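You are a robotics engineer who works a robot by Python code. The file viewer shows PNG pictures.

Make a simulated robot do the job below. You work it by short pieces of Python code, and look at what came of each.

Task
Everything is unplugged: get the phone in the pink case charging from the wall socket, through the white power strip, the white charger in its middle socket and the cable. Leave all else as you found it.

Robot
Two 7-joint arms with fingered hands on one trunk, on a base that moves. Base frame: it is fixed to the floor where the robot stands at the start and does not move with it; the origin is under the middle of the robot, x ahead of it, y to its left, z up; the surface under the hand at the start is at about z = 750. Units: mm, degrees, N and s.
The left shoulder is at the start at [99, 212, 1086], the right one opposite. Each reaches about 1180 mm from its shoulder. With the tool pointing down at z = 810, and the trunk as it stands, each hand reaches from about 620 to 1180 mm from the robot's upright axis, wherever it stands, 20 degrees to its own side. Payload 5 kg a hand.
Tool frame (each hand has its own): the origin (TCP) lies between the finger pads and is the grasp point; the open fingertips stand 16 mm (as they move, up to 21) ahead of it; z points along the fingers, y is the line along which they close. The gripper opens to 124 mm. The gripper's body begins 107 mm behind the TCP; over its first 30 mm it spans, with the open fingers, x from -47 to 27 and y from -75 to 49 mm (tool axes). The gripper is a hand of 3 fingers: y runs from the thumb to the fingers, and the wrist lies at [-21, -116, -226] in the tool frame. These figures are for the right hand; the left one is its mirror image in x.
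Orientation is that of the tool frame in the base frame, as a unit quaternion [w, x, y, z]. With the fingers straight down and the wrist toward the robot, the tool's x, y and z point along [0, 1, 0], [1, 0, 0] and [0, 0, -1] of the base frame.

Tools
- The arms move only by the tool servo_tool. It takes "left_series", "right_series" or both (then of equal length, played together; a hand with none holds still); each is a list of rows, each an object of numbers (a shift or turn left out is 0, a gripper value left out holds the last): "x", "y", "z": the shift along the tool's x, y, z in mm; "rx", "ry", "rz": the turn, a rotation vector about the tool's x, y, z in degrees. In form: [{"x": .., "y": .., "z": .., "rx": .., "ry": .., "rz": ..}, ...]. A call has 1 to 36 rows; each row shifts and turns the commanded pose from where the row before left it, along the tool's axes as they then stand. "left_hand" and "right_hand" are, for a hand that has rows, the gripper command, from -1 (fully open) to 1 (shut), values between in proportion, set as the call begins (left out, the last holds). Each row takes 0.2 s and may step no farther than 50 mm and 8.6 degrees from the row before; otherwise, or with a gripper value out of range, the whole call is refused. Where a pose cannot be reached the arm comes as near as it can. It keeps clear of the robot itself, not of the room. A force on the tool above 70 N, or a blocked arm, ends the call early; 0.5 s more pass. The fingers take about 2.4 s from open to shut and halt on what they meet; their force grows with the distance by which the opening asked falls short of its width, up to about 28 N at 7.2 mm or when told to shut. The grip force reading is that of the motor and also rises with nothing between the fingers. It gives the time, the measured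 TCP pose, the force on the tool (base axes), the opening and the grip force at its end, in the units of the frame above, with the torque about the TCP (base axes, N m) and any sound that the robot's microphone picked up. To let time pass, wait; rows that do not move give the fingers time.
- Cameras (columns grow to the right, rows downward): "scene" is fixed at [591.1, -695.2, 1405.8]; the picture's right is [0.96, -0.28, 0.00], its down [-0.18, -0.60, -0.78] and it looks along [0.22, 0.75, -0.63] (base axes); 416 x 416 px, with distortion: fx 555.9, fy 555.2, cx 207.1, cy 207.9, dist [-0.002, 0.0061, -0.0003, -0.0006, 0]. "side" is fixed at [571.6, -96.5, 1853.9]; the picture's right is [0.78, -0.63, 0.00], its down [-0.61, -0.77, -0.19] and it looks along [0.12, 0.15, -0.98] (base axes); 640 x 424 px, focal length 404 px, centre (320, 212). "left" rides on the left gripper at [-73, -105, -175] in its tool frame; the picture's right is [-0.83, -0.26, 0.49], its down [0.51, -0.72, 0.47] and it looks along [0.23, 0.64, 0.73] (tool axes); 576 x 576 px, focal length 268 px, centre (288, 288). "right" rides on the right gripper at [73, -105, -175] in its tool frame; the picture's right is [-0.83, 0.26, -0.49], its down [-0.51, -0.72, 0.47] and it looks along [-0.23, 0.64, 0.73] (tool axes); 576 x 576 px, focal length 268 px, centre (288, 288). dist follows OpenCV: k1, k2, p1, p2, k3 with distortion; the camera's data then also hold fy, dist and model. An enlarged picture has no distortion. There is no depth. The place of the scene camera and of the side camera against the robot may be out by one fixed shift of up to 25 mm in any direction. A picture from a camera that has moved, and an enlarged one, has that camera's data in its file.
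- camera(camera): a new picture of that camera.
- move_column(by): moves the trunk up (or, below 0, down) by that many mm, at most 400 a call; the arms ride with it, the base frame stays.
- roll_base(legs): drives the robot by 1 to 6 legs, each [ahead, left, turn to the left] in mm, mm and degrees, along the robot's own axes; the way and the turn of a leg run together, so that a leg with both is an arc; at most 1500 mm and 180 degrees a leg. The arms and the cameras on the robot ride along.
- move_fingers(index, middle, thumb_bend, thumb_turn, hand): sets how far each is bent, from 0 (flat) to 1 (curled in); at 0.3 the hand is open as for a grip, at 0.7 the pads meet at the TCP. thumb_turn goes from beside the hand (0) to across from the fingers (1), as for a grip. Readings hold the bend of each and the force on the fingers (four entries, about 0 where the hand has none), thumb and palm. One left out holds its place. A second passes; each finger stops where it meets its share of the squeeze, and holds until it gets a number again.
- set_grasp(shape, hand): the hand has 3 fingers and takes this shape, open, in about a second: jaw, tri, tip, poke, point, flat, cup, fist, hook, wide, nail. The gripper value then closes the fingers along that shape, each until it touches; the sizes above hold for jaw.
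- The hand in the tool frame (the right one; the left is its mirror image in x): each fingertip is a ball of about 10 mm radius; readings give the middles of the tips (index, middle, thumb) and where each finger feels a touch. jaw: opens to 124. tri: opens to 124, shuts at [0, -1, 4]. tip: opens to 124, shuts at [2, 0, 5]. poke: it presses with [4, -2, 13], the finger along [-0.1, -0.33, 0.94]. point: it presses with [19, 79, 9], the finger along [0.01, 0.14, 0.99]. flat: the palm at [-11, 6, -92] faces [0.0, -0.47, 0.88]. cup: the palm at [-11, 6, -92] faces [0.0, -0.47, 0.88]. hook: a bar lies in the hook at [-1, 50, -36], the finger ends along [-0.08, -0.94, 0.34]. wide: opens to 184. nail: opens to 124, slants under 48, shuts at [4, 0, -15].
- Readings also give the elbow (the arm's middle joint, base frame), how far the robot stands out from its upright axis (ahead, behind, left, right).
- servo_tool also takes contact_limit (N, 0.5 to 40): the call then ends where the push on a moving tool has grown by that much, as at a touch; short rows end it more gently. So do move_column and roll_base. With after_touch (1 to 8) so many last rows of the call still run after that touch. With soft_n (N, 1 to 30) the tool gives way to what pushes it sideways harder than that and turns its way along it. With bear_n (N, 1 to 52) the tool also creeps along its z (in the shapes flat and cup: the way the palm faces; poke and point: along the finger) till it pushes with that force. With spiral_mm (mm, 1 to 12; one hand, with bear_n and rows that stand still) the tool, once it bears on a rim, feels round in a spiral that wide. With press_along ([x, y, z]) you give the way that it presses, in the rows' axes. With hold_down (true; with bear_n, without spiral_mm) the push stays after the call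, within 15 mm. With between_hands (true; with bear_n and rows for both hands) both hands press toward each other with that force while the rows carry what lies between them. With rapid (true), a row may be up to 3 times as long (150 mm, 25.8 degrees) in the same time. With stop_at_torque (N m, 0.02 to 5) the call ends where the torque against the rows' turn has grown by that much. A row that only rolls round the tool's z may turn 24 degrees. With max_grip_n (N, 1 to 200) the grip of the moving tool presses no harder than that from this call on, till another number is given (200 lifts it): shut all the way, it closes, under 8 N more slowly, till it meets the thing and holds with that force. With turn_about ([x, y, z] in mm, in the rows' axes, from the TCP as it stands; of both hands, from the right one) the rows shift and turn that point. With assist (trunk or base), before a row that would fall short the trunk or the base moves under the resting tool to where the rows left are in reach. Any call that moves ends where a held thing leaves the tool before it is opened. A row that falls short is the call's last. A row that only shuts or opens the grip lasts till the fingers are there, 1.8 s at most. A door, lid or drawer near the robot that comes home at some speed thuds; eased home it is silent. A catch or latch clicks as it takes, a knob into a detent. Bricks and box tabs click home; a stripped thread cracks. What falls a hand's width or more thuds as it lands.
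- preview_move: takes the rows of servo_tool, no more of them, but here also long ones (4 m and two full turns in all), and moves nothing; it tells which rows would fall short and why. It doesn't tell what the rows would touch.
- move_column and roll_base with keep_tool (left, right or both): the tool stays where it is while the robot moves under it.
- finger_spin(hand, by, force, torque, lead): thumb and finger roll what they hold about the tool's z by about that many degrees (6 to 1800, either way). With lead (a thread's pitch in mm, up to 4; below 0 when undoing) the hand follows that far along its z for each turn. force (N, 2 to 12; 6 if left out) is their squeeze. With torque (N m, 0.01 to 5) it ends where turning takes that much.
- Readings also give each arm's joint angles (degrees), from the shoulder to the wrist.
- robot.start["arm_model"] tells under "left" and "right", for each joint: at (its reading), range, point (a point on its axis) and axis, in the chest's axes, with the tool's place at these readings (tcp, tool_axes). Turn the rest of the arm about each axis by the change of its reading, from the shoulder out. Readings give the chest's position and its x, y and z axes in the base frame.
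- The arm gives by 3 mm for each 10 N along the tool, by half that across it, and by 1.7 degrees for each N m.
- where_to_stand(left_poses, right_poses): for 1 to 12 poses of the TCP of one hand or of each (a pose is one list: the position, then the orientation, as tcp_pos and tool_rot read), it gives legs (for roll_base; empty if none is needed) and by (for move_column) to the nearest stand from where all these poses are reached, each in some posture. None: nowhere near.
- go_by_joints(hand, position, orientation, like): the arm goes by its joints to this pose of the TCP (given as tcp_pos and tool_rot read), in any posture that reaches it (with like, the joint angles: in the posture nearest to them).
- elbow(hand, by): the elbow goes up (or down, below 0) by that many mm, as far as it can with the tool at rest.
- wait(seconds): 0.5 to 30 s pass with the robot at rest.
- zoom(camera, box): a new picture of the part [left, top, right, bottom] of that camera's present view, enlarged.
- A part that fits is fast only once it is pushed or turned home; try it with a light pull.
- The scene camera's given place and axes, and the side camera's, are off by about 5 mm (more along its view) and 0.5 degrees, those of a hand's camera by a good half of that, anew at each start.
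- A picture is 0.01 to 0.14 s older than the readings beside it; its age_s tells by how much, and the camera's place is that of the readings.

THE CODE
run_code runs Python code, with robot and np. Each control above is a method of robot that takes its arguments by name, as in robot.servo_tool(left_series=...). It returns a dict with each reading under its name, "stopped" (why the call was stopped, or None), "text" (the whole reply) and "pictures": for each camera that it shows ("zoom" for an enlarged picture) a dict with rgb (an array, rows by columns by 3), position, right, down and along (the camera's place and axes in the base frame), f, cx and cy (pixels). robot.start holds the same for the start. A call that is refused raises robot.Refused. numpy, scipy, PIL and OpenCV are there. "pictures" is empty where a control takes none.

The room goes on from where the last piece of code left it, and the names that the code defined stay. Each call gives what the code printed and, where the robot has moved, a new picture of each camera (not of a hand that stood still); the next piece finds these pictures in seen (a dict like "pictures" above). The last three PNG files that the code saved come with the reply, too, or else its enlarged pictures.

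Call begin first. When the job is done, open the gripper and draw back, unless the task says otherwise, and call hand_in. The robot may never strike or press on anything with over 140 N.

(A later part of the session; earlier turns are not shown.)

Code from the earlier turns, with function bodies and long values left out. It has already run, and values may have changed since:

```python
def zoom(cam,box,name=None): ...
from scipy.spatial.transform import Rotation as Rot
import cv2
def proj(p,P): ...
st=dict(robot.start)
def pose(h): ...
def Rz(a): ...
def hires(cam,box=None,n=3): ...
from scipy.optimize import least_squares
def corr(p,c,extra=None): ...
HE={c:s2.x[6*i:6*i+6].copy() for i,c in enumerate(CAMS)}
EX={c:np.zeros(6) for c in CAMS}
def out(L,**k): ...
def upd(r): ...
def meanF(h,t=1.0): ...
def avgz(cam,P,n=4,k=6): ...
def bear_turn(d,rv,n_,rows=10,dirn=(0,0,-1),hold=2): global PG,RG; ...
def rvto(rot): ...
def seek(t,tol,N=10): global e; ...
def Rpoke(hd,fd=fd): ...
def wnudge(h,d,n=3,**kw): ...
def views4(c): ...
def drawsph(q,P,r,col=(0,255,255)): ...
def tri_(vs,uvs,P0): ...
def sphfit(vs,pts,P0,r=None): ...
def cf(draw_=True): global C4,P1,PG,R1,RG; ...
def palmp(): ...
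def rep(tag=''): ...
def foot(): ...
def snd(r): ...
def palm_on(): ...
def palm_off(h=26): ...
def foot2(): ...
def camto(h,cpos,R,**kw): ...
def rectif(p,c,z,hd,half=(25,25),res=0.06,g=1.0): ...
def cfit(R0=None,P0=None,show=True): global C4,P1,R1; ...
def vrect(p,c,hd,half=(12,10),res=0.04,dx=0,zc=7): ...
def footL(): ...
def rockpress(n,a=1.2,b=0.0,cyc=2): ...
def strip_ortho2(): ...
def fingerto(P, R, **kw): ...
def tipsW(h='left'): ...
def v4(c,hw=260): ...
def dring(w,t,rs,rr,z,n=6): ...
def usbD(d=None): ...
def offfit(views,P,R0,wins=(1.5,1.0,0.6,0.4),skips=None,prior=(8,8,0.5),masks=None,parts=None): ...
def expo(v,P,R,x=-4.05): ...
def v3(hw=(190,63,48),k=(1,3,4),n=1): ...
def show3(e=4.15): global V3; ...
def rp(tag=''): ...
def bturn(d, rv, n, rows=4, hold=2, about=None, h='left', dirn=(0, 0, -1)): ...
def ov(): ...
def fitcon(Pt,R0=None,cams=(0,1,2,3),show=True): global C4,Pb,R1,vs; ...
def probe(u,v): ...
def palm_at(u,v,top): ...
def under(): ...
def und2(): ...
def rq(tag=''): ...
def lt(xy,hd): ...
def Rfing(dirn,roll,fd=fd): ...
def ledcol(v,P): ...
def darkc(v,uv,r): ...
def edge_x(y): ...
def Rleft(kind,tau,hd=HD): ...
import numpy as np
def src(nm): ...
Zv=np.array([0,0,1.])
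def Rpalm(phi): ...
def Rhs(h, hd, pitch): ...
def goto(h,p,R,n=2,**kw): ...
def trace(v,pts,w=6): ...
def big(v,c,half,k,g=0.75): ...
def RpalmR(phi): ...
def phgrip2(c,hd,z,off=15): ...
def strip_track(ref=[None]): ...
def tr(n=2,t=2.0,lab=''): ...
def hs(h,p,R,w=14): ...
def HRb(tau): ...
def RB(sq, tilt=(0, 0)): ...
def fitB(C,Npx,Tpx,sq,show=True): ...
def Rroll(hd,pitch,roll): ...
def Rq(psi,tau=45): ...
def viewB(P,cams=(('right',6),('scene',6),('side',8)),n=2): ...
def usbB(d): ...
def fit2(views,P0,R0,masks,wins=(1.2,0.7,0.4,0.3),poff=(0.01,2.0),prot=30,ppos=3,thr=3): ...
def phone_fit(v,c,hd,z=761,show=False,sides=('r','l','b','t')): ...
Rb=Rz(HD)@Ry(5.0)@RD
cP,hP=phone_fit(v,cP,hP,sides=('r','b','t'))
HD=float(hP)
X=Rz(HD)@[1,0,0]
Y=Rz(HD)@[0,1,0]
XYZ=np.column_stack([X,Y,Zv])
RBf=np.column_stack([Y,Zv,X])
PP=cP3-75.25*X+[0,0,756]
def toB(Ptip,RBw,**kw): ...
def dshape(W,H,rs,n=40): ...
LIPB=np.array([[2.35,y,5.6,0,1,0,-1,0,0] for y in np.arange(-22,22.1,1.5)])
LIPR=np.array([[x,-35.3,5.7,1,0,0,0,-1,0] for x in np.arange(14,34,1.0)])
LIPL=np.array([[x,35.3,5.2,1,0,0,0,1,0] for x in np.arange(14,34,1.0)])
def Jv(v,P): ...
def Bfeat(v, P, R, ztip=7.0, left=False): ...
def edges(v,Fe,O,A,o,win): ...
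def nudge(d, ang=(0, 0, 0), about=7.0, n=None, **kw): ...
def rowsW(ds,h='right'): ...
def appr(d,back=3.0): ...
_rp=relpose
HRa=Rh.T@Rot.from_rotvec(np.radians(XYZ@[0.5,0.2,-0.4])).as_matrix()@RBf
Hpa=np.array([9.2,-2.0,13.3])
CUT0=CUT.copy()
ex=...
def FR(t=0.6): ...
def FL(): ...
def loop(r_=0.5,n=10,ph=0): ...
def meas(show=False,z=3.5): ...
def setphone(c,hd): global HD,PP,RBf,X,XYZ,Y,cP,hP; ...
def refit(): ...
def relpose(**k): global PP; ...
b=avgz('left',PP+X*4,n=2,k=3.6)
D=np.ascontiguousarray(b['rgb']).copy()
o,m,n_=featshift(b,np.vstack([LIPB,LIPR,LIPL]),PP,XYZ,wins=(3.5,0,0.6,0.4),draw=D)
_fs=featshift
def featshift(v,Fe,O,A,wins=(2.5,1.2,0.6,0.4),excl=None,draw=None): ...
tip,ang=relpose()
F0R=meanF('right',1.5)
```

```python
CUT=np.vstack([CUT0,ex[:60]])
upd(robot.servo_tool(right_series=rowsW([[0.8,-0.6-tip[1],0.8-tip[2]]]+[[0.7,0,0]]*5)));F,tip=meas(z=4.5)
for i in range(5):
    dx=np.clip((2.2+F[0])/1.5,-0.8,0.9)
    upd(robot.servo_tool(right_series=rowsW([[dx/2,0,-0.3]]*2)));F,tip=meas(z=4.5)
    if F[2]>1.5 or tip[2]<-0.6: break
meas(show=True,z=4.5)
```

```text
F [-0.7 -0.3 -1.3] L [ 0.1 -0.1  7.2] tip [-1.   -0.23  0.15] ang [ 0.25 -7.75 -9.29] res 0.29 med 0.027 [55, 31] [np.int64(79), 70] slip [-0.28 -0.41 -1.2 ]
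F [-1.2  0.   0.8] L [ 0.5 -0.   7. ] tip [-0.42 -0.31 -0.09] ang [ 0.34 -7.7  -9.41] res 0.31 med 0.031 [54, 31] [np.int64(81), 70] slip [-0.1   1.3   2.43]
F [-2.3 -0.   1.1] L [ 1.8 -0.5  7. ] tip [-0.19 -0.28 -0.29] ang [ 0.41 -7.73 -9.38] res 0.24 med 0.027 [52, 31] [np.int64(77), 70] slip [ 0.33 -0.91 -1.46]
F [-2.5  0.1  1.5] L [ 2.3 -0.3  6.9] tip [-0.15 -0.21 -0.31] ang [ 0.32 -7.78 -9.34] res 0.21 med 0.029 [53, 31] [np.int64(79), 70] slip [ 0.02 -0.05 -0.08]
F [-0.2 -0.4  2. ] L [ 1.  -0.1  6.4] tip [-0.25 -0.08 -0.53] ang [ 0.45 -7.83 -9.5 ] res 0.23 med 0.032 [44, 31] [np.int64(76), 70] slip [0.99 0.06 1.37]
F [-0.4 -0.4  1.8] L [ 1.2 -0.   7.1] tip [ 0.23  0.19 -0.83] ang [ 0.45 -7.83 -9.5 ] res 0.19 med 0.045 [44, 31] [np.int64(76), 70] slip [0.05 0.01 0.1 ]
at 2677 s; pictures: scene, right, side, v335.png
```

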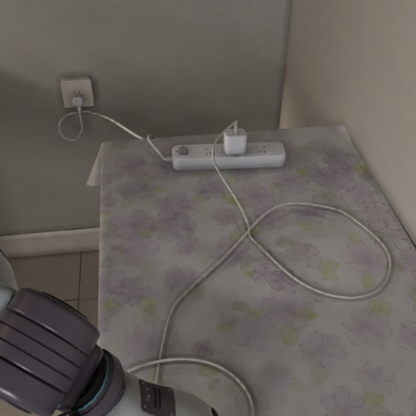

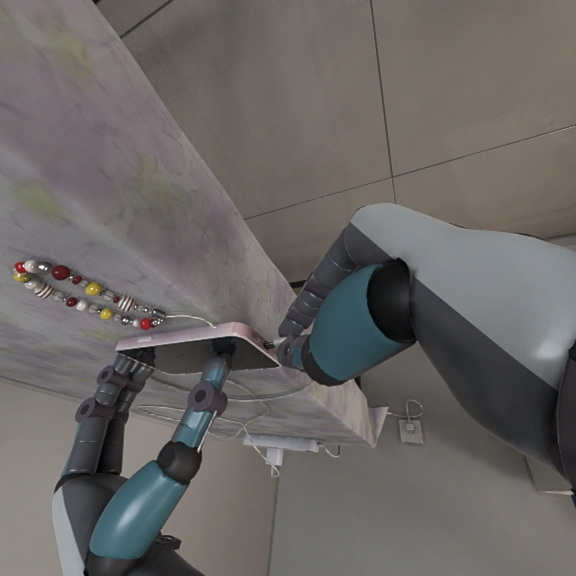

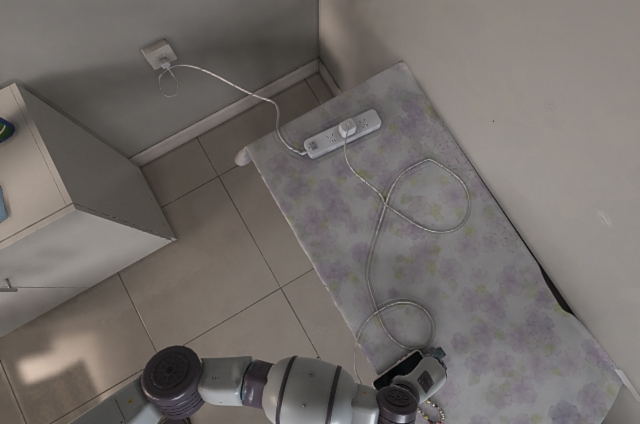

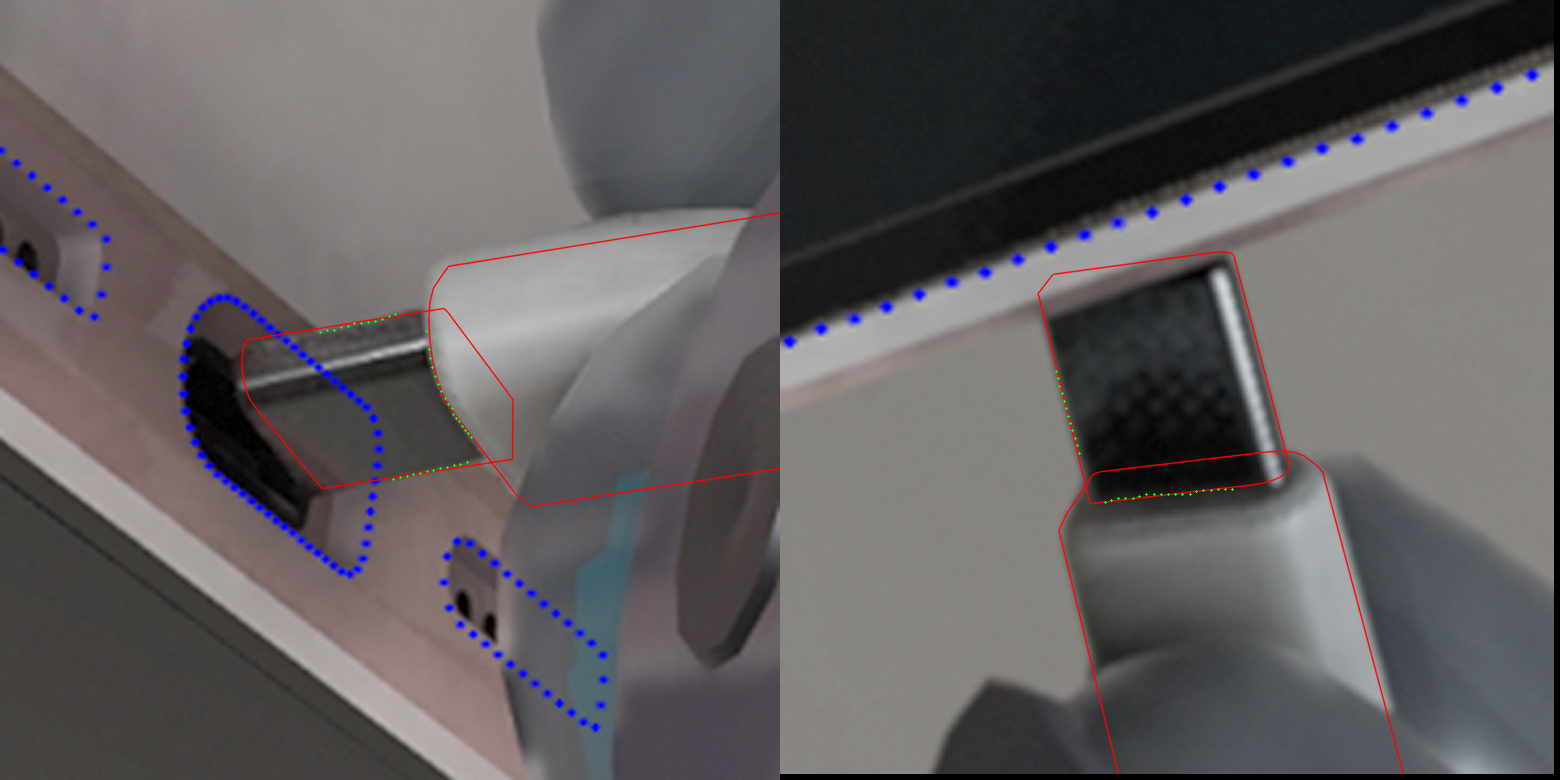

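```python
def meas(show=False,z=3.5,rot=True):
    F=FR(0.6);print('F',np.round(F,1),'L',np.round(FL(),1),end=' ');tip,ang=relpose(ztip=z,rot=rot,show=show,n=2,prior=4);return F,tip,ang
F,tip,ang=meas(z=4.5)
def fstep(F,Fd,dang=(0,0,0),k=(1.5,2.0,2.0),mx=1.2):
    d=np.clip((F-np.array(Fd))/np.array(k),-mx,mx);nudge(d,dang,n=2)
fstep(F,[-2.5,-0.3,0.5]);F,tip,ang=meas(z=4.5)
for i in range(3):
    fstep(F,[-2.5,-0.4,0.3],[0,np.clip(-ang[1],-2.5,2.5),np.clip(-ang[2],-1.5,1.5)]);F,tip,ang=meas(z=4.0)
meas(show=True,z=4.0)
```

```text
F [-0.2 -0.7  2.3] L [ 0.9 -0.   6.8] tip [ 0.23 -0.06 -0.25] ang [ -0.86 -12.53 -10.86] res 0.03 med 0.021 [54, 30] [np.int64(76), 70] slip [ 0.34 -0.22 -0.01]
F [-2.7 -0.3  1. ] L [ 2.3 -0.3  6.4] tip [-0.27 -0.3   0.  ] ang [ -1.04 -11.88  -9.52] res 0.28 med 0.018 [54, 31] [np.int64(81), 70] slip [-1.32  0.57 -0.58]
F [-2.9  0.2  0.8] L [ 2.4 -0.6  6.5] tip [-0.09 -0.32 -0.04] ang [-1.5  -8.84 -7.88] res 0.26 med 0.014 [49, 29] [np.int64(75), 70] slip [-0.94  0.68  0.25]
F [-2.6  0.2  1.1] L [ 2.3 -0.1  6.7] tip [ 0.51 -0.15 -0.32] ang [-0.28 -6.19 -6.87] res 0.12 med 0.014 [49, 29] [np.int64(83), 70] slip [ 1.74 -1.91 -1.99]
F [-2.4 -0.3  0.2] L [1.5 0.3 6.9] tip [ 0.45 -0.14 -0.27] ang [-0.65 -2.52 -6.91] res 0.09 med 0.017 [50, 29] [np.int64(88), 70] slip [-0.99  0.78  0.57]
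F [-2.3 -0.4 -0.2] L [ 1.6 -0.2  6.8] tip [ 0.5  -0.09 -0.31] ang [-0.45 -2.29 -6.77] res 0.13 med 0.013 [50, 29] [np.int64(85), 70] slip [-0.03 -0.03 -0.08]
at 2683 s; pictures: scene, right, left, side, v336.png
```

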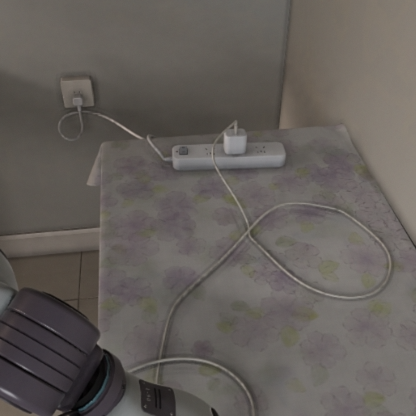

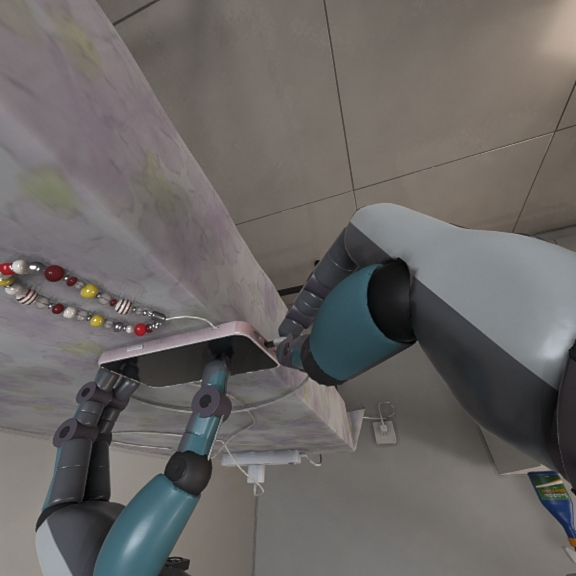

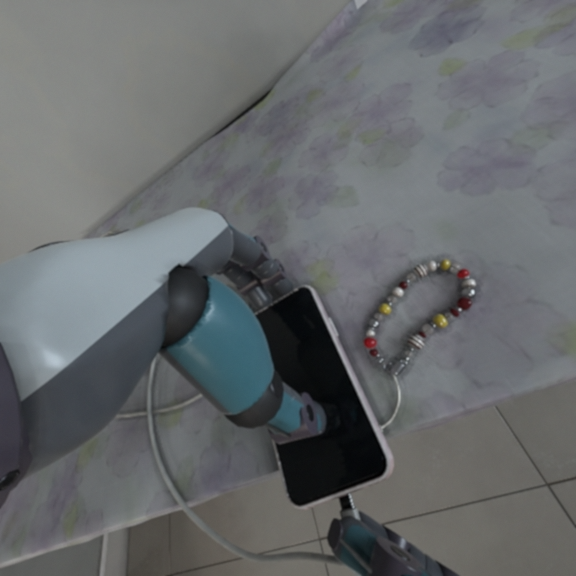

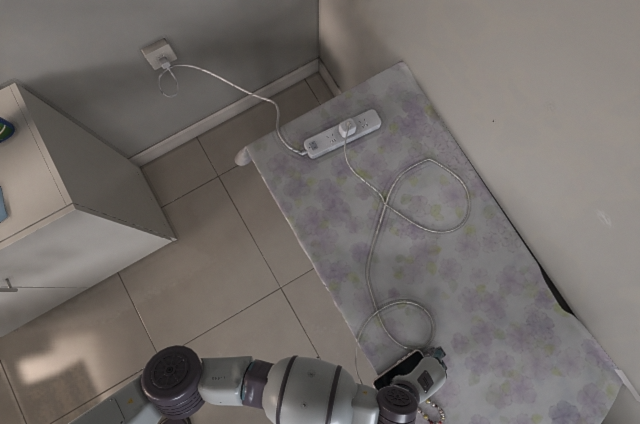

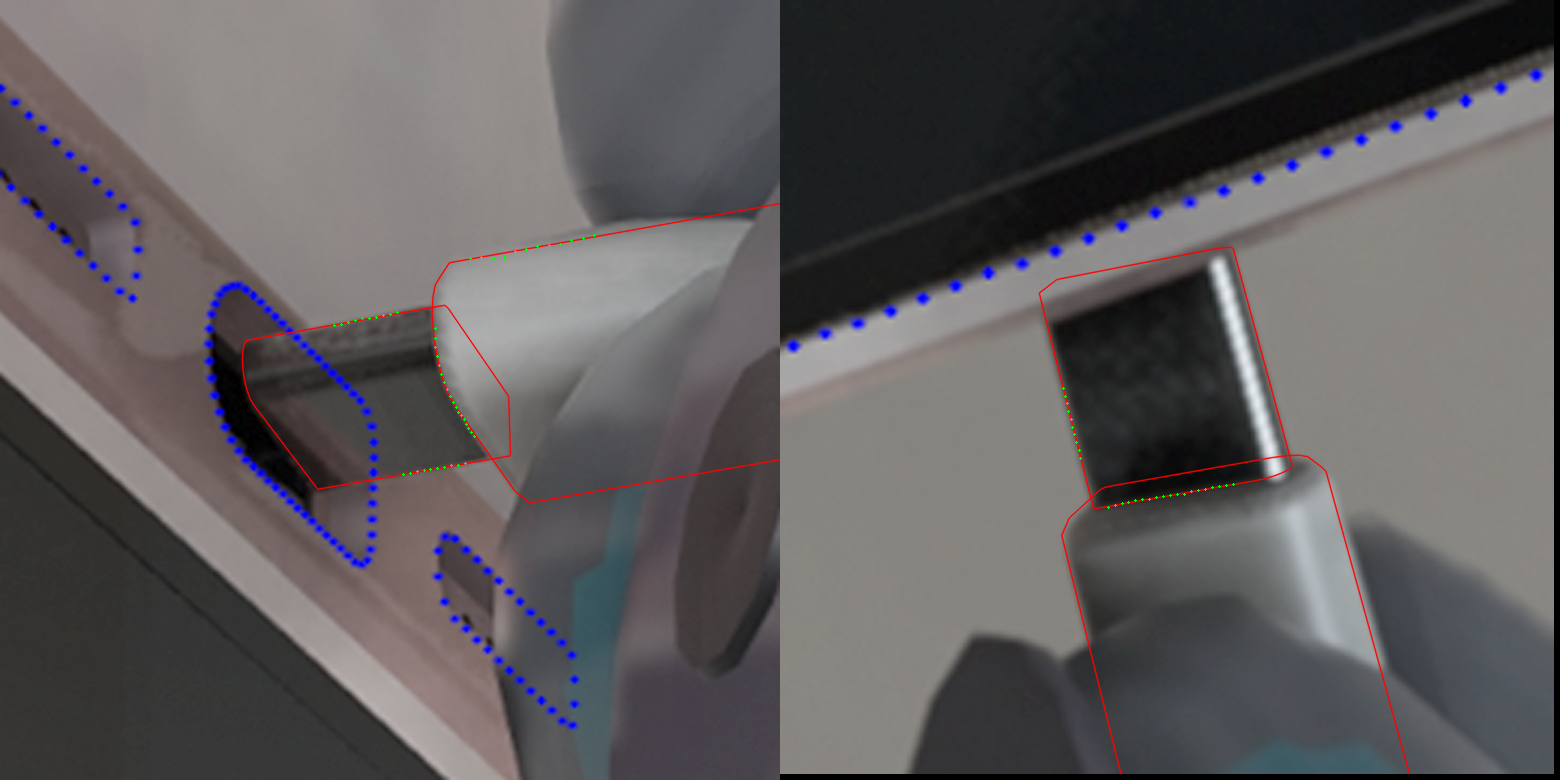

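```python
fstep(F,[-1.2,-2.0,0.2],[0,1.5,0]);F,tip,ang=meas(z=4.0)
fstep(F,[-1.5,-2.0,0.2],[0,0,0]);F,tip,ang=meas(z=4.0)
for i in range(3):
    fstep(F,[-2.8,-1.5,0.0],[0,np.clip(-ang[1],-2,2),np.clip(-ang[2],-1.5,1.5)]);F,tip,ang=meas(z=4.0 if tip[0]<1 else 3.2)
    if tip[0]>1.3: break
meas(show=True,z=3.2);print(strip_track())
```

```text
F [-1.5 -1.2  1.2] L [1.  0.5 7.2] tip [ 0.55 -0.11 -0.29] ang [-0.2  -0.95 -8.22] res 0.05 med 0.014 [50, 28] [np.int64(84), 70] slip [ 1.6  -0.1   1.09]
F [ 0.1 -0.6  0.2] L [0.7 1.1 7. ] tip [ 0.5  -0.05 -0.29] ang [ 0.08  0.05 -7.63] res 0.04 med 0.015 [50, 29] [np.int64(80), 70] slip [ 0.39 -0.71 -0.96]
F [-2.9 -0.3 -1. ] L [ 1.4 -0.2  6.9] tip [ 0.48 -0.12 -0.24] ang [ 0.53  2.01 -7.23] res 0.04 med 0.016 [49, 29] [np.int64(81), 70] slip [-1.39 -0.34 -1.72]
F [-1.7 -1.3  0.9] L [1.9 1.2 6.8] tip [ 0.62  0.3  -0.43] ang [-0.12 -0.36 -5.98] res 0.03 med 0.022 [49, 29] [np.int64(77), 70] slip [0.66 0.67 1.72]
F [-3.8 -1.   0.8] L [2.7 0.1 6.4] tip [ 0.77  0.36 -0.43] ang [ 0.04 -1.1  -4.01] res 0.01 med 0.017 [48, 29] [np.int64(80), 70] slip [-0.48  0.46  0.52]
F [-3.9 -0.6  0.7] L [ 2.8 -0.2  6.2] tip [ 0.8   0.39 -0.45] ang [-0.07 -0.89 -3.73] res 0.02 med 0.018 [43, 26] [np.int64(82), 70] slip [-0.03  0.   -0.01]
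[907.42 187.75 -11.42   0.51]
at 2691 s; pictures: scene, right, left, side, v337.png
```

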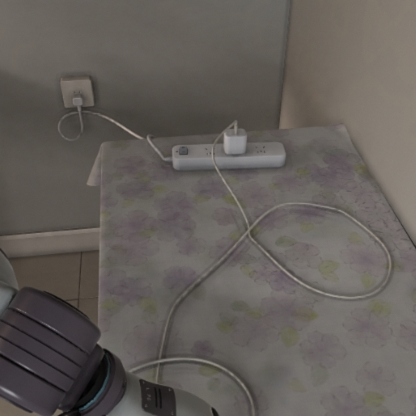

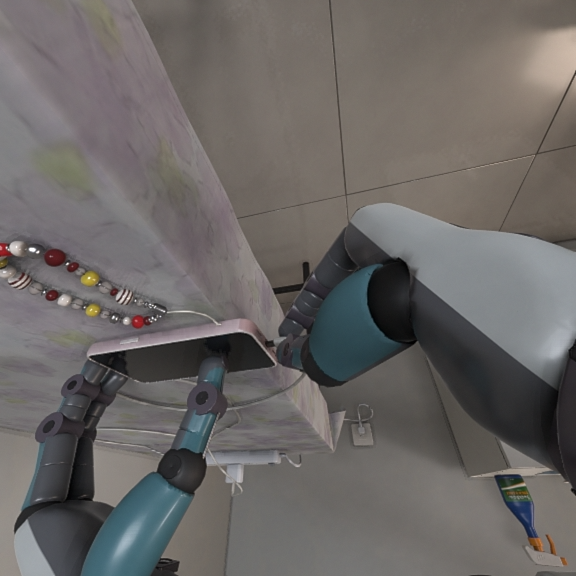

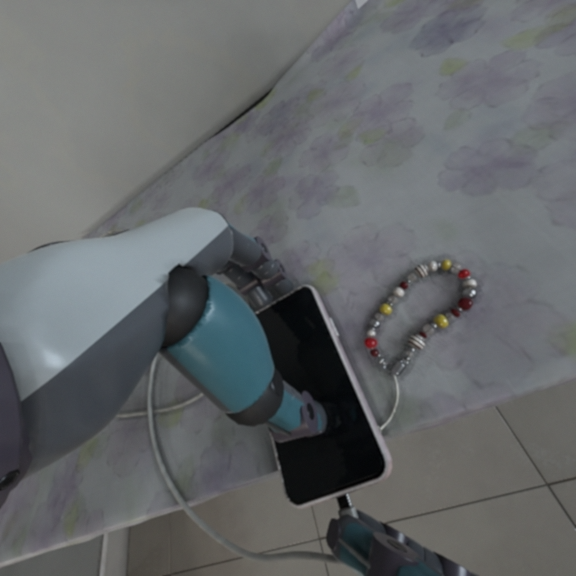

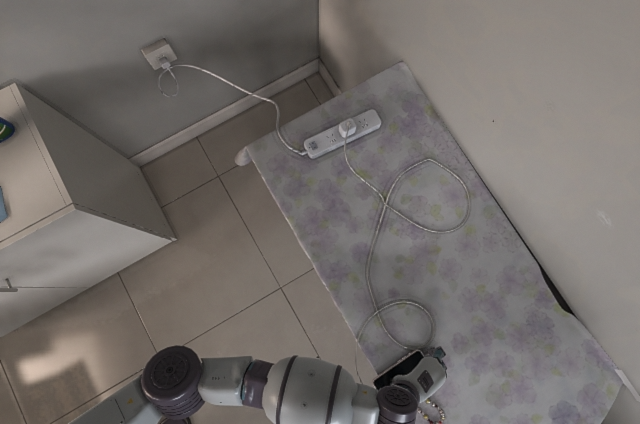

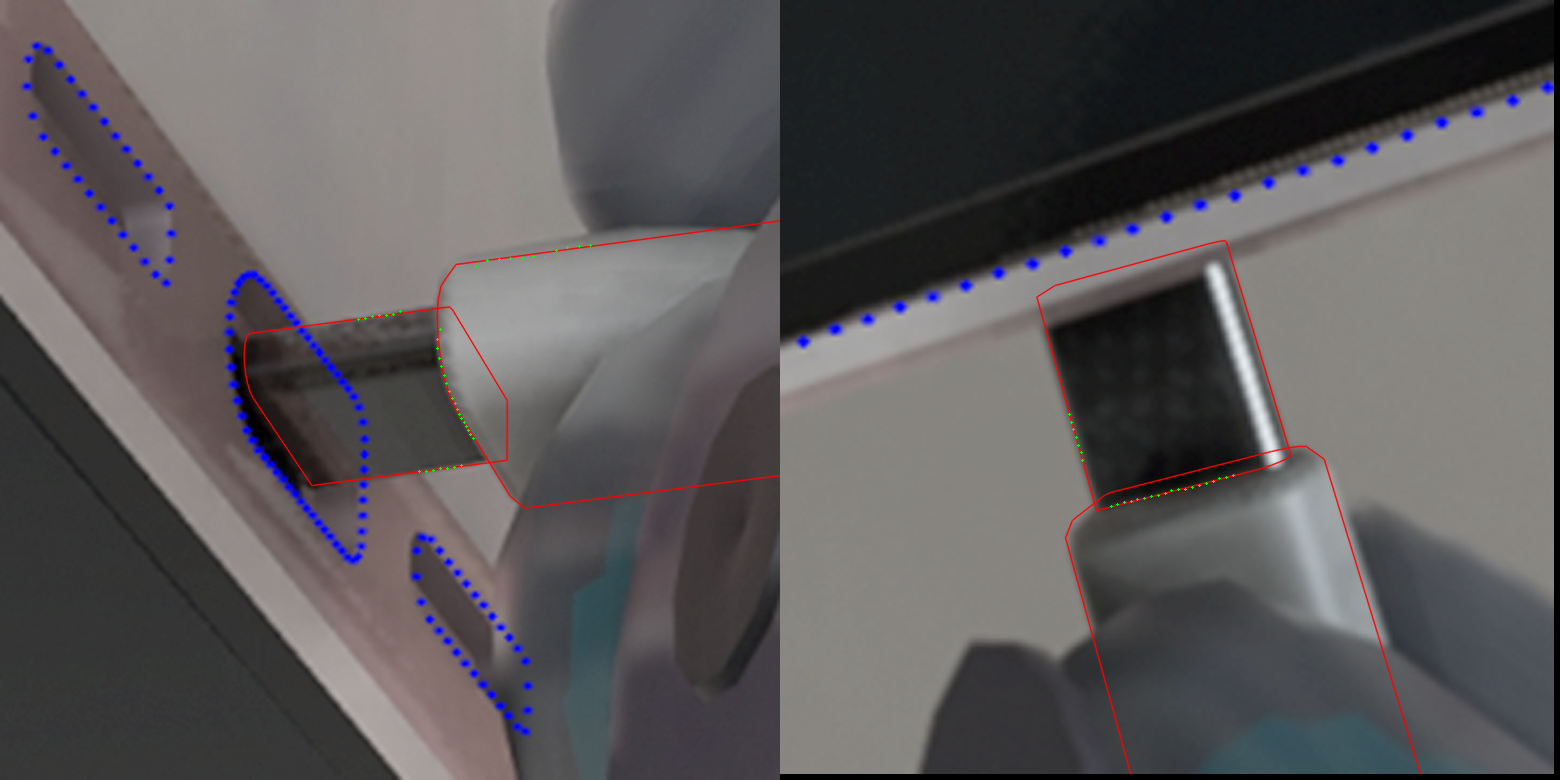

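```python
F,tip,ang=meas(z=3.2)
for Fd in (5,6.5,8,9.5,11):
    fstep(F,[-Fd,-0.2,0.2],[0,np.clip(-ang[1]*0.7,-1.5,1.5),np.clip(-ang[2]*0.7,-1.5,1.5)],k=(1.3,2.5,2.5),mx=1.5);F,tip,ang=meas(z=max(2.2,min(4,5.6-tip[0]-1)))
    print('    ',st['left_finger forces'],st['right_width'],st['right_fingertips'][0],st['right_fingertips'][2])
    if abs(ang[1])>7 or abs(ang[2])>7: break
meas(show=True,z=2.5);print(strip_track())
```

```text
F [-3.7 -0.7  0.5] L [2.5 0.5 6.9] tip [ 0.8   0.37 -0.43] ang [-0.06 -0.98 -3.87] res 0.01 med 0.012 [43, 26] [np.int64(80), 70] slip [-0.02  0.03  0.04]
F [-5.   0.4  0. ] L [ 3.6 -0.3  6.8] tip [ 1.01  0.46 -0.39] ang [ 0.45  0.23 -0.84] res 0.16 med 0.018 [46, 28] [np.int64(75), 70] slip [-1.37 -1.   -2.91]
     [1.3, 5.3, 0.0, 0.1, 3.4, 0.1] 0.4 [3.7, 8.9, 4.8] [-1.1, -10.3, 2.7]
F [-5.8  0.2 -0.4] L [4.7 0.4 6.4] tip [ 1.15  0.64 -0.58] ang [-0.46  0.94  0.52] res 0.2 med 0.016 [43, 27] [np.int64(71), 70] slip [0.16 1.39 2.65]
     [1.6, 5.3, 0.0, 0.0, 3.2, 0.1] 0.4 [3.7, 8.9, 4.8] [-2.1, -9.1, 1.7]
F [-7.3 -0.1  0.6] L [ 6.1 -0.2  6.2] tip [ 1.36  0.76 -0.89] ang [-0.53 -0.68  0.5 ] res 0.26 med 0.016 [44, 27] [np.int64(54), 70] slip [-2.16  0.51 -0.46]
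     [2.1, 6.3, 0.0, 0.0, 3.4, 0.0] 0.7 [3.7, 8.9, 4.8] [-2.1, -9.1, 1.7]
F [-8.4 -0.2  0.4] L [ 6.7 -0.5  5.9] tip [ 1.54  0.52 -0.55] ang [ 0.67 -0.72  0.49] res 0.17 med 0.015 [41, 26] [np.int64(54), 70] slip [ 0.94 -1.07 -1.47]
     [2.5, 7.4, 0.0, 0.0, 2.4, 0.0] 0.8 [3.7, 8.9, 4.8] [-2.1, -9.1, 1.7]
F [-11.   -0.4   0.6] L [9.1 0.4 5.2] tip [ 1.81  0.66 -0.42] ang [-1.43 -2.44  0.15] res 0.22 med 0.018 [40, 25] [np.int64(54), 70] slip [-0.1   1.87  3.34]
     [3.3, 8.5, 0.1, 0.0, 2.0, 0.1] 0.3 [3.2, 8.7, 5.2] [-2.1, -9.3, 2.4]
F [-10.6  -0.5   0.2] L [9.5 0.2 5.8] tip [ 1.82  0.57 -0.47] ang [-0.82 -1.82  0.16] res 0.26 med 0.02 [33, 23] [np.int64(57), 70] slip [-0.09 -0.   -0.06]
[907.42 187.75 -11.42   0.51]
at 2700 s; pictures: scene, right, side, v338.png
```

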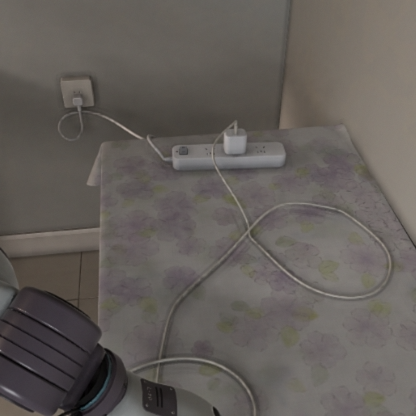

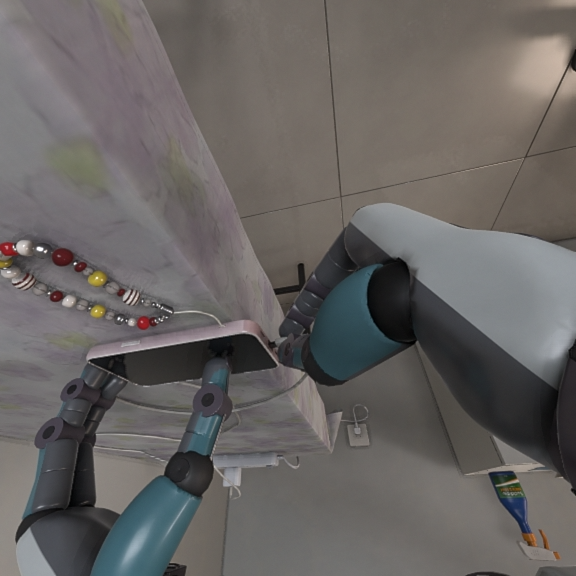

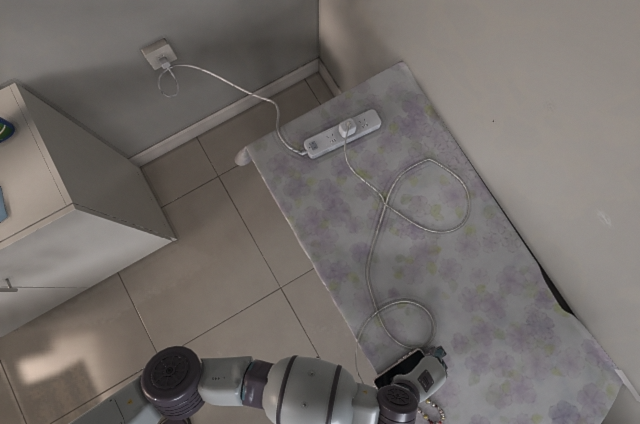

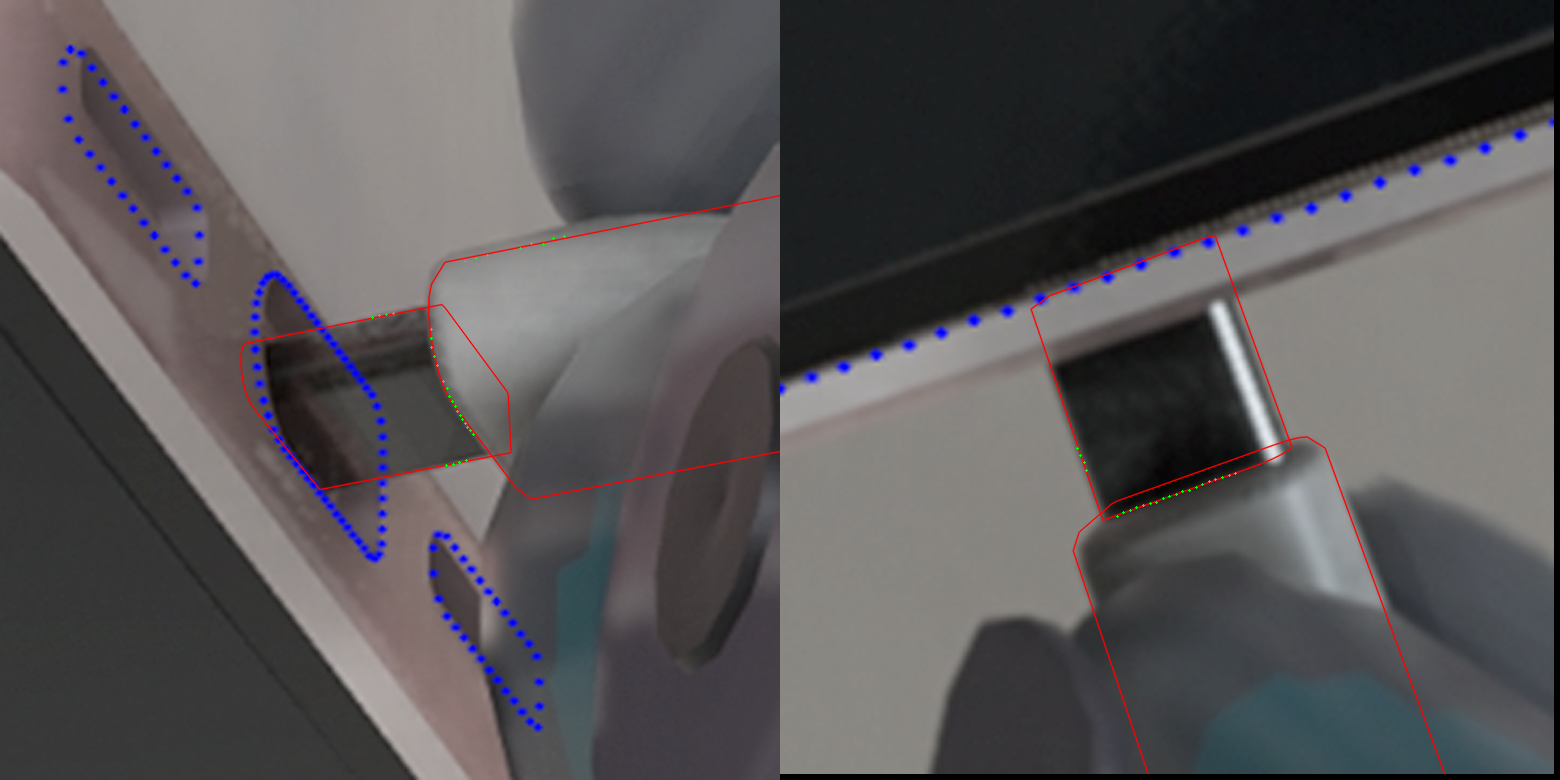

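```python
refit()
def inhand():
    a=avgz('right',pose('right')[0]+pose('right')[1]@Hpa,n=1,k=8);z=zoom('right',[244,308,316,380]);return z['rgb']
L=[inhand()]
F,tip,ang=meas(z=2.5)
for Fd,w in ((12,2),(13,-2),(14,2),(14.5,-2)):
    fstep(F,[-Fd,0,0],[0,np.clip(-ang[1]*0.7,-1.5,1.5),np.clip(w-ang[2],-3,3)],k=(1.5,2.5,2.5),mx=1.0);F,tip,ang=meas(z=2.5)
    print('    ',st['left_finger forces'],st['right_width'],st['right_fingertips'][0],st['right_fingertips'][2]);L.append(inhand())
    if abs(ang[1])>7 or abs(ang[2])>7 or -F[0]<Fd-3: break
out(L,ncol=3,gain=1.4)
```

```text
phone [ 620.76 -406.6    -6.     35.3    72.5 ] n 78 med 0.083
phone [ 620.71 -406.74   -6.03   35.15   72.47] n 92 med 0.079
F [-11.2  -0.7   0.6] L [10.2 -0.1  5.6] tip [ 1.84  0.16 -0.31] ang [-0.91 -2.3   1.25] res 0.27 med 0.014 [33, 23] [np.int64(66), 70] slip [0.   0.01 0.01]
F [-9.3  1.   0.5] L [10.6  0.2  7.2] tip [ 2.03  0.5  -0.58] ang [-1.53  0.24  5.66] res 0.21 med 0.02 [35, 23] [np.int64(68), 70] slip [-0.43 -0.16 -0.53]
     [3.4, 6.4, 0.0, 0.0, 5.9, 0.0] 0.3 [3.2, 8.7, 5.2] [-2.1, -9.3, 2.4]
F [-10.    0.2   0.6] L [11.1 -1.2  6. ] tip [2.4  0.68 0.27] ang [-2.04  0.41  2.4 ] res 0.5 med 0.022 [35, 23] [np.int64(48), 70] slip [1.41 0.5  1.79]
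     [2.8, 8.7, 0.1, 0.0, 3.9, 0.0] 0.3 [3.2, 8.7, 5.2] [-2.1, -9.3, 2.4]
at 2703 s; pictures: scene, side, v339.png
```

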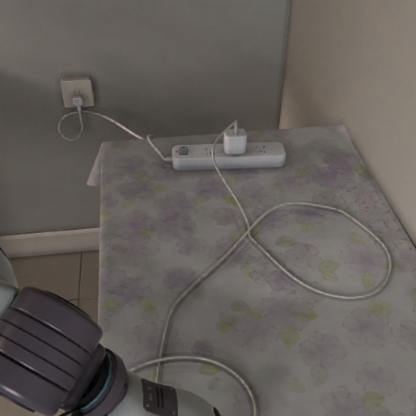

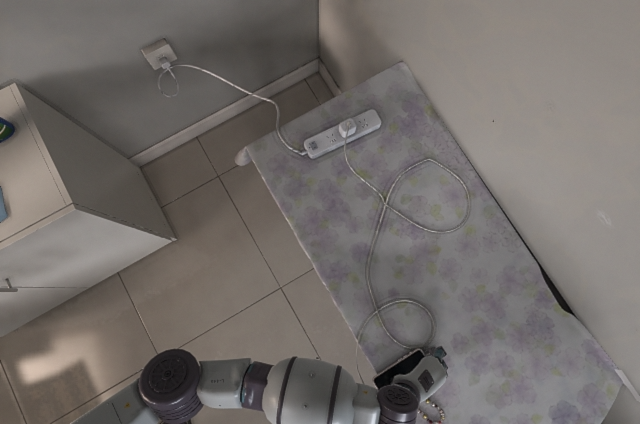

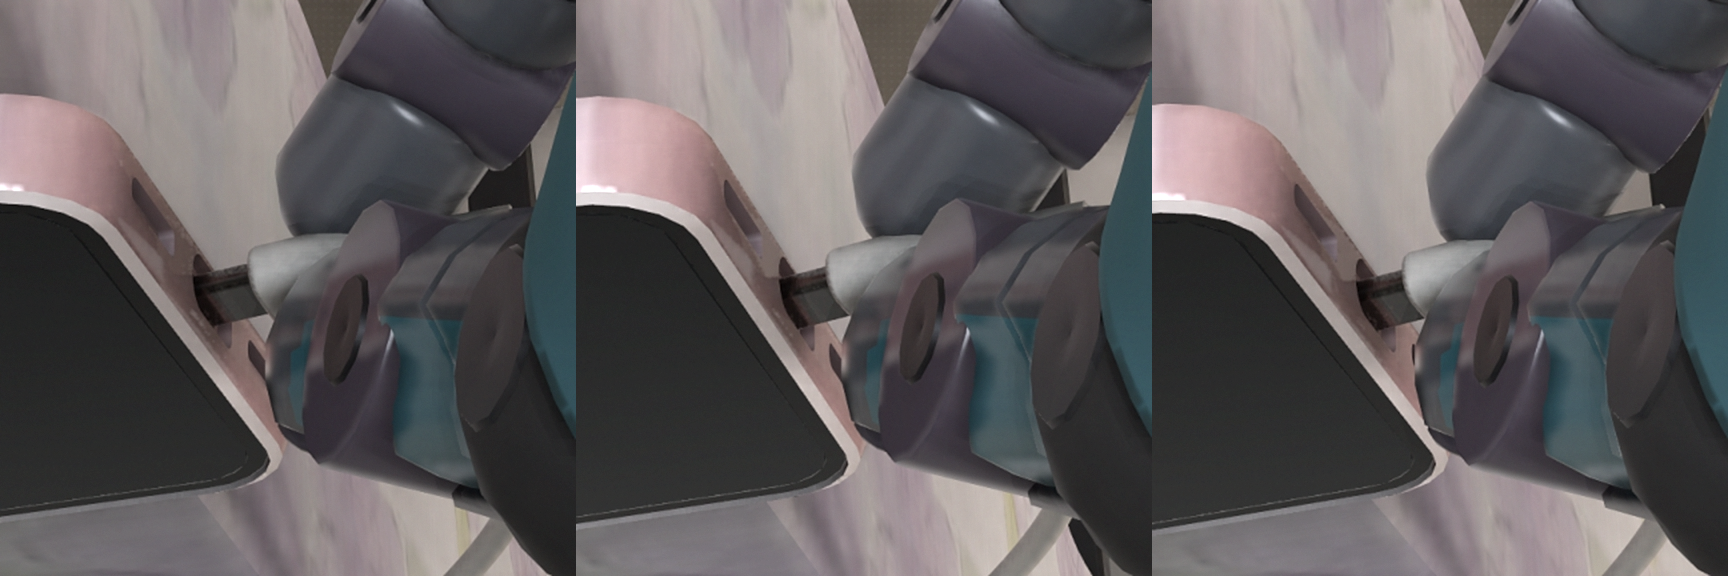

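```python
print(st['left_width'],st['left_gripper_force'],st['left_fingertips'],st['left_bend'],pose('left')[0],np.round(tipsW('left'),1))
print('left rot vs plan',XYZ.T@Rot.from_matrix(pose('left')[1]@Rb.T).as_rotvec(degrees=True),st['left_moment'])
refit();F,tip,ang=meas(z=2.5,show=True)
```

```text
91.8 0.0 [[-13.0, 55.8, 4.8], [12.3, 57.0, 3.8], [0.3, -56.7, 2.6]] [0.4, 0.4, 0.41, 0.99] [ 646.  -411.2  770.6] [[ 699.8 -429.   760.9]
 [ 703.3 -403.9  761.7]
 [ 589.5 -405.9  773.1]]
left rot vs plan [-0.14  0.1  -0.23] [0.04, 0.05, -0.13]
phone [ 619.33 -403.95   -7.44   35.3    73.05] n 78 med 0.093
phone [ 619.36 -403.96   -7.46   35.33   73.08] n 92 med 0.067
F [-10.6  -0.3   0.5] L [10.6 -0.8  6.7] tip [ 2.46  0.22 -0.39] ang [-1.9  -0.49  3.22] res 0.34 med 0.017 [35, 23] [np.int64(62), 70] slip [-0.03 -0.05 -0.12]
at 2704 s; pictures: scene, left, side, v340.png
```

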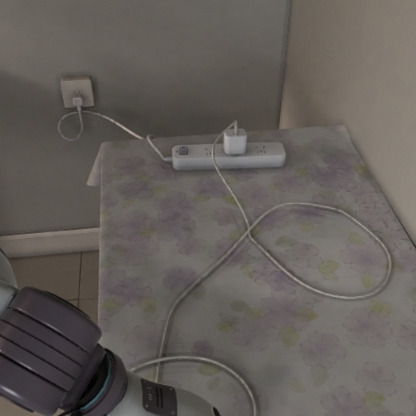

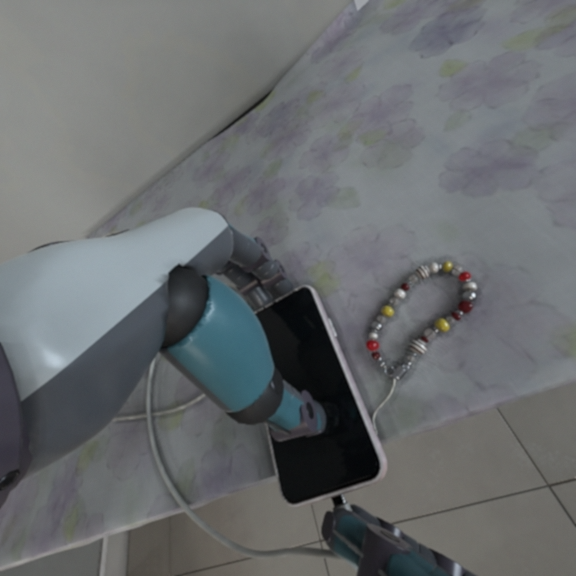

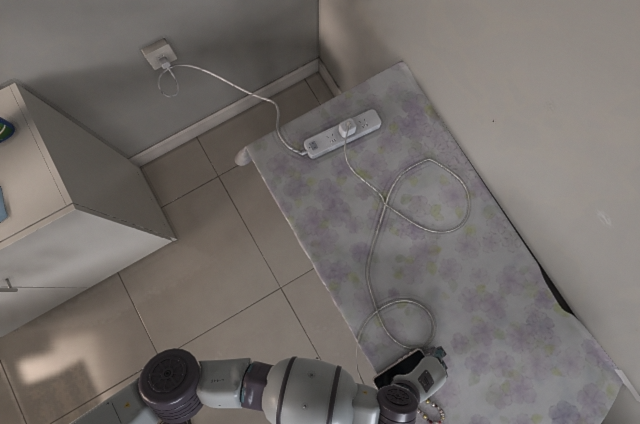

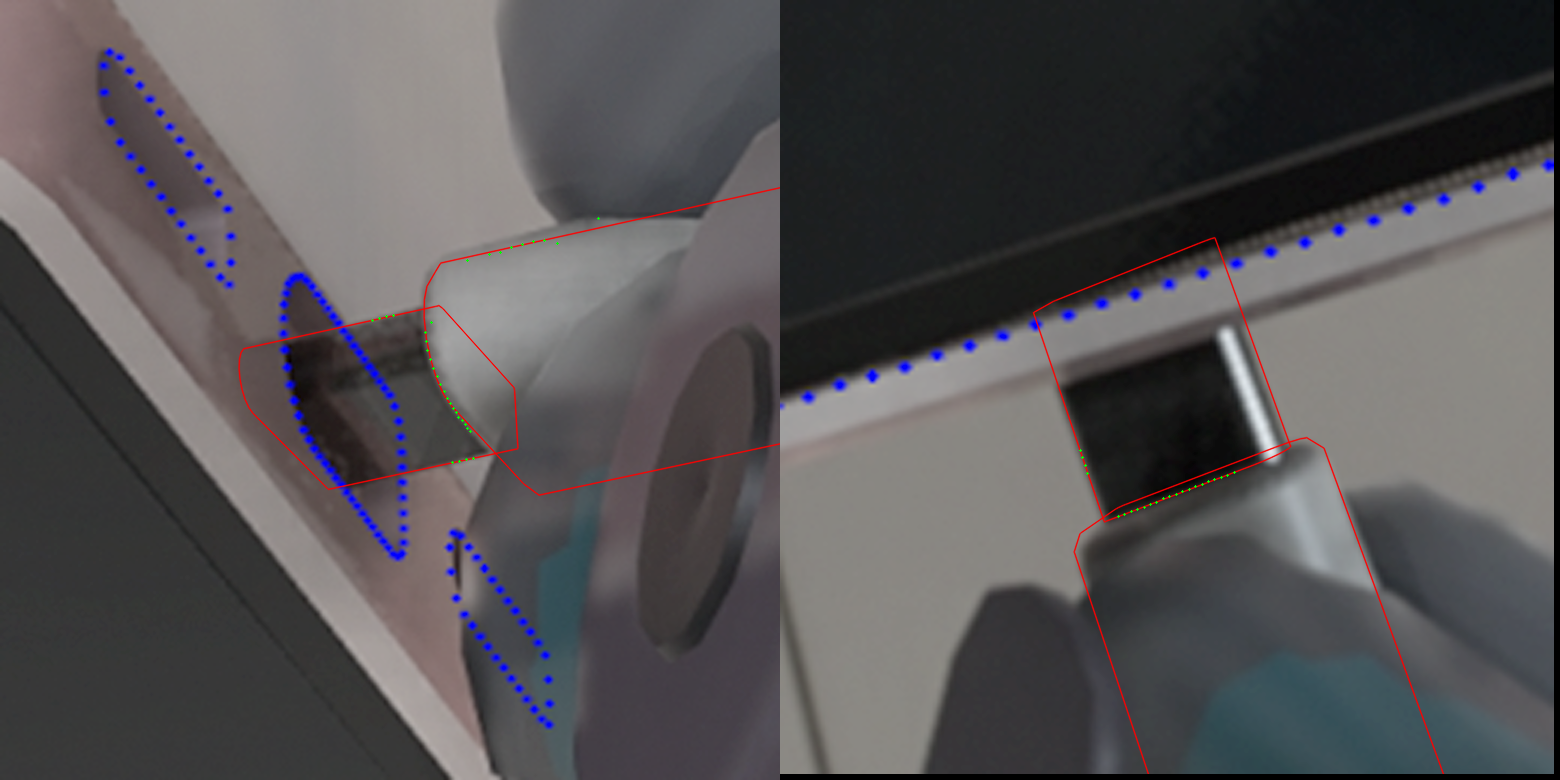

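```python
def wig(F,Fd,ang,ay=0,az=0,n=2,fy=0.3):
    # one call: force correction, re-centre angles, then a wiggle and back
    p,Rh=pose('right');tipL=Hpa+5.8*HRa[:,2];d=np.clip((F-np.array([-Fd,fy,0.0]))/np.array([1.5,2.5,2.5]),-1.2,1.2)
    c=np.array([0,np.clip(-ang[1]*0.6,-1.5,1.5),np.clip(-ang[2]*0.6,-1.5,1.5)]);w=np.array([0,ay,az])
    seq=[(d,c)]+[(np.zeros(3),s*w/2) for s in ([1,1,-1,-1,-1,-1,1,1]*n)]
    rows=[];Rc=Rh.copy()
    for dd,aa in seq:
        ww=XYZ@aa;Rn=Rot.from_rotvec(np.radians(ww)).as_matrix()@Rc;dp=XYZ@dd+Rc@tipL-Rn@tipL;a=Rc.T@dp;b=Rc.T@ww
        rows.append({k:float(v) for k,v in zip(('x','y','z','rx','ry','rz'),np.r_[a,b])});Rc=Rn
    r=upd(robot.servo_tool(right_series=rows))
    if r['stopped']: print('STOP',r['stopped'])
    return r
def refitq():
    import io,contextlib
    with contextlib.redirect_stdout(io.StringIO()): refit()
L=[]
for Fd,ay,az in ((12,0,3),(12,2.5,0),(12.5,0,3)):
    r=wig(F,Fd,ang,ay,az,n=1);refitq();F,tip,ang=meas(z=2.3)
    print('    hd',round(HD,1),st['left_finger forces'],st['right_width'],st['right_fingertips'][0],st['right_fingertips'][2],r.get('heard'));L.append(inhand())
    if abs(ang[1])>7 or abs(ang[2])>8 or -F[0]<6: break
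out(L,ncol=3,gain=1.4);print(strip_track())
```

```text
F [-10.9   0.5   0.2] L [10.8  0.2  7. ] tip [ 2.96  0.32 -0.45] ang [-1.98  0.47  1.82] res 0.26 med 0.022 [33, 22] [np.int64(43), 70] slip [-0.96 -0.19 -1.01]
    hd -6.7 [2.5, 10.2, 0.0, 0.0, 4.2, 0.0] 0.3 [3.2, 8.7, 5.2] [-2.1, -9.3, 2.4] None
F [-11.1   0.3   0.2] L [11.   0.1  6.8] tip [2.96 0.16 0.7 ] ang [-1.11  2.17  0.47] res 1.31 med 0.026 [33, 22] [np.int64(40), 70] slip [ 0.59 -0.44 -0.4 ]
    hd -6.7 [2.9, 11.6, 0.0, 0.0, 2.3, 0.0] 0.3 [3.2, 8.7, 5.2] [-1.2, -8.6, 3.5] None
F [-10.7  -0.3  -0.7] L [10.7  0.4  6.5] tip [ 3.49  0.32 -0.73] ang [-4.78  1.68 -0.36] res 0.3 med 0.023 [32, 22] [np.int64(51), 70] slip [-1.44 -0.36 -1.77]
    hd -6.6 [2.8, 9.2, 0.0, 0.0, 4.1, 0.1] 0.3 [3.2, 8.7, 5.2] [-1.2, -8.6, 3.5] None
[907.42 187.75 -11.42   0.51]
at 2713 s; pictures: scene, right, side, v341.png
```

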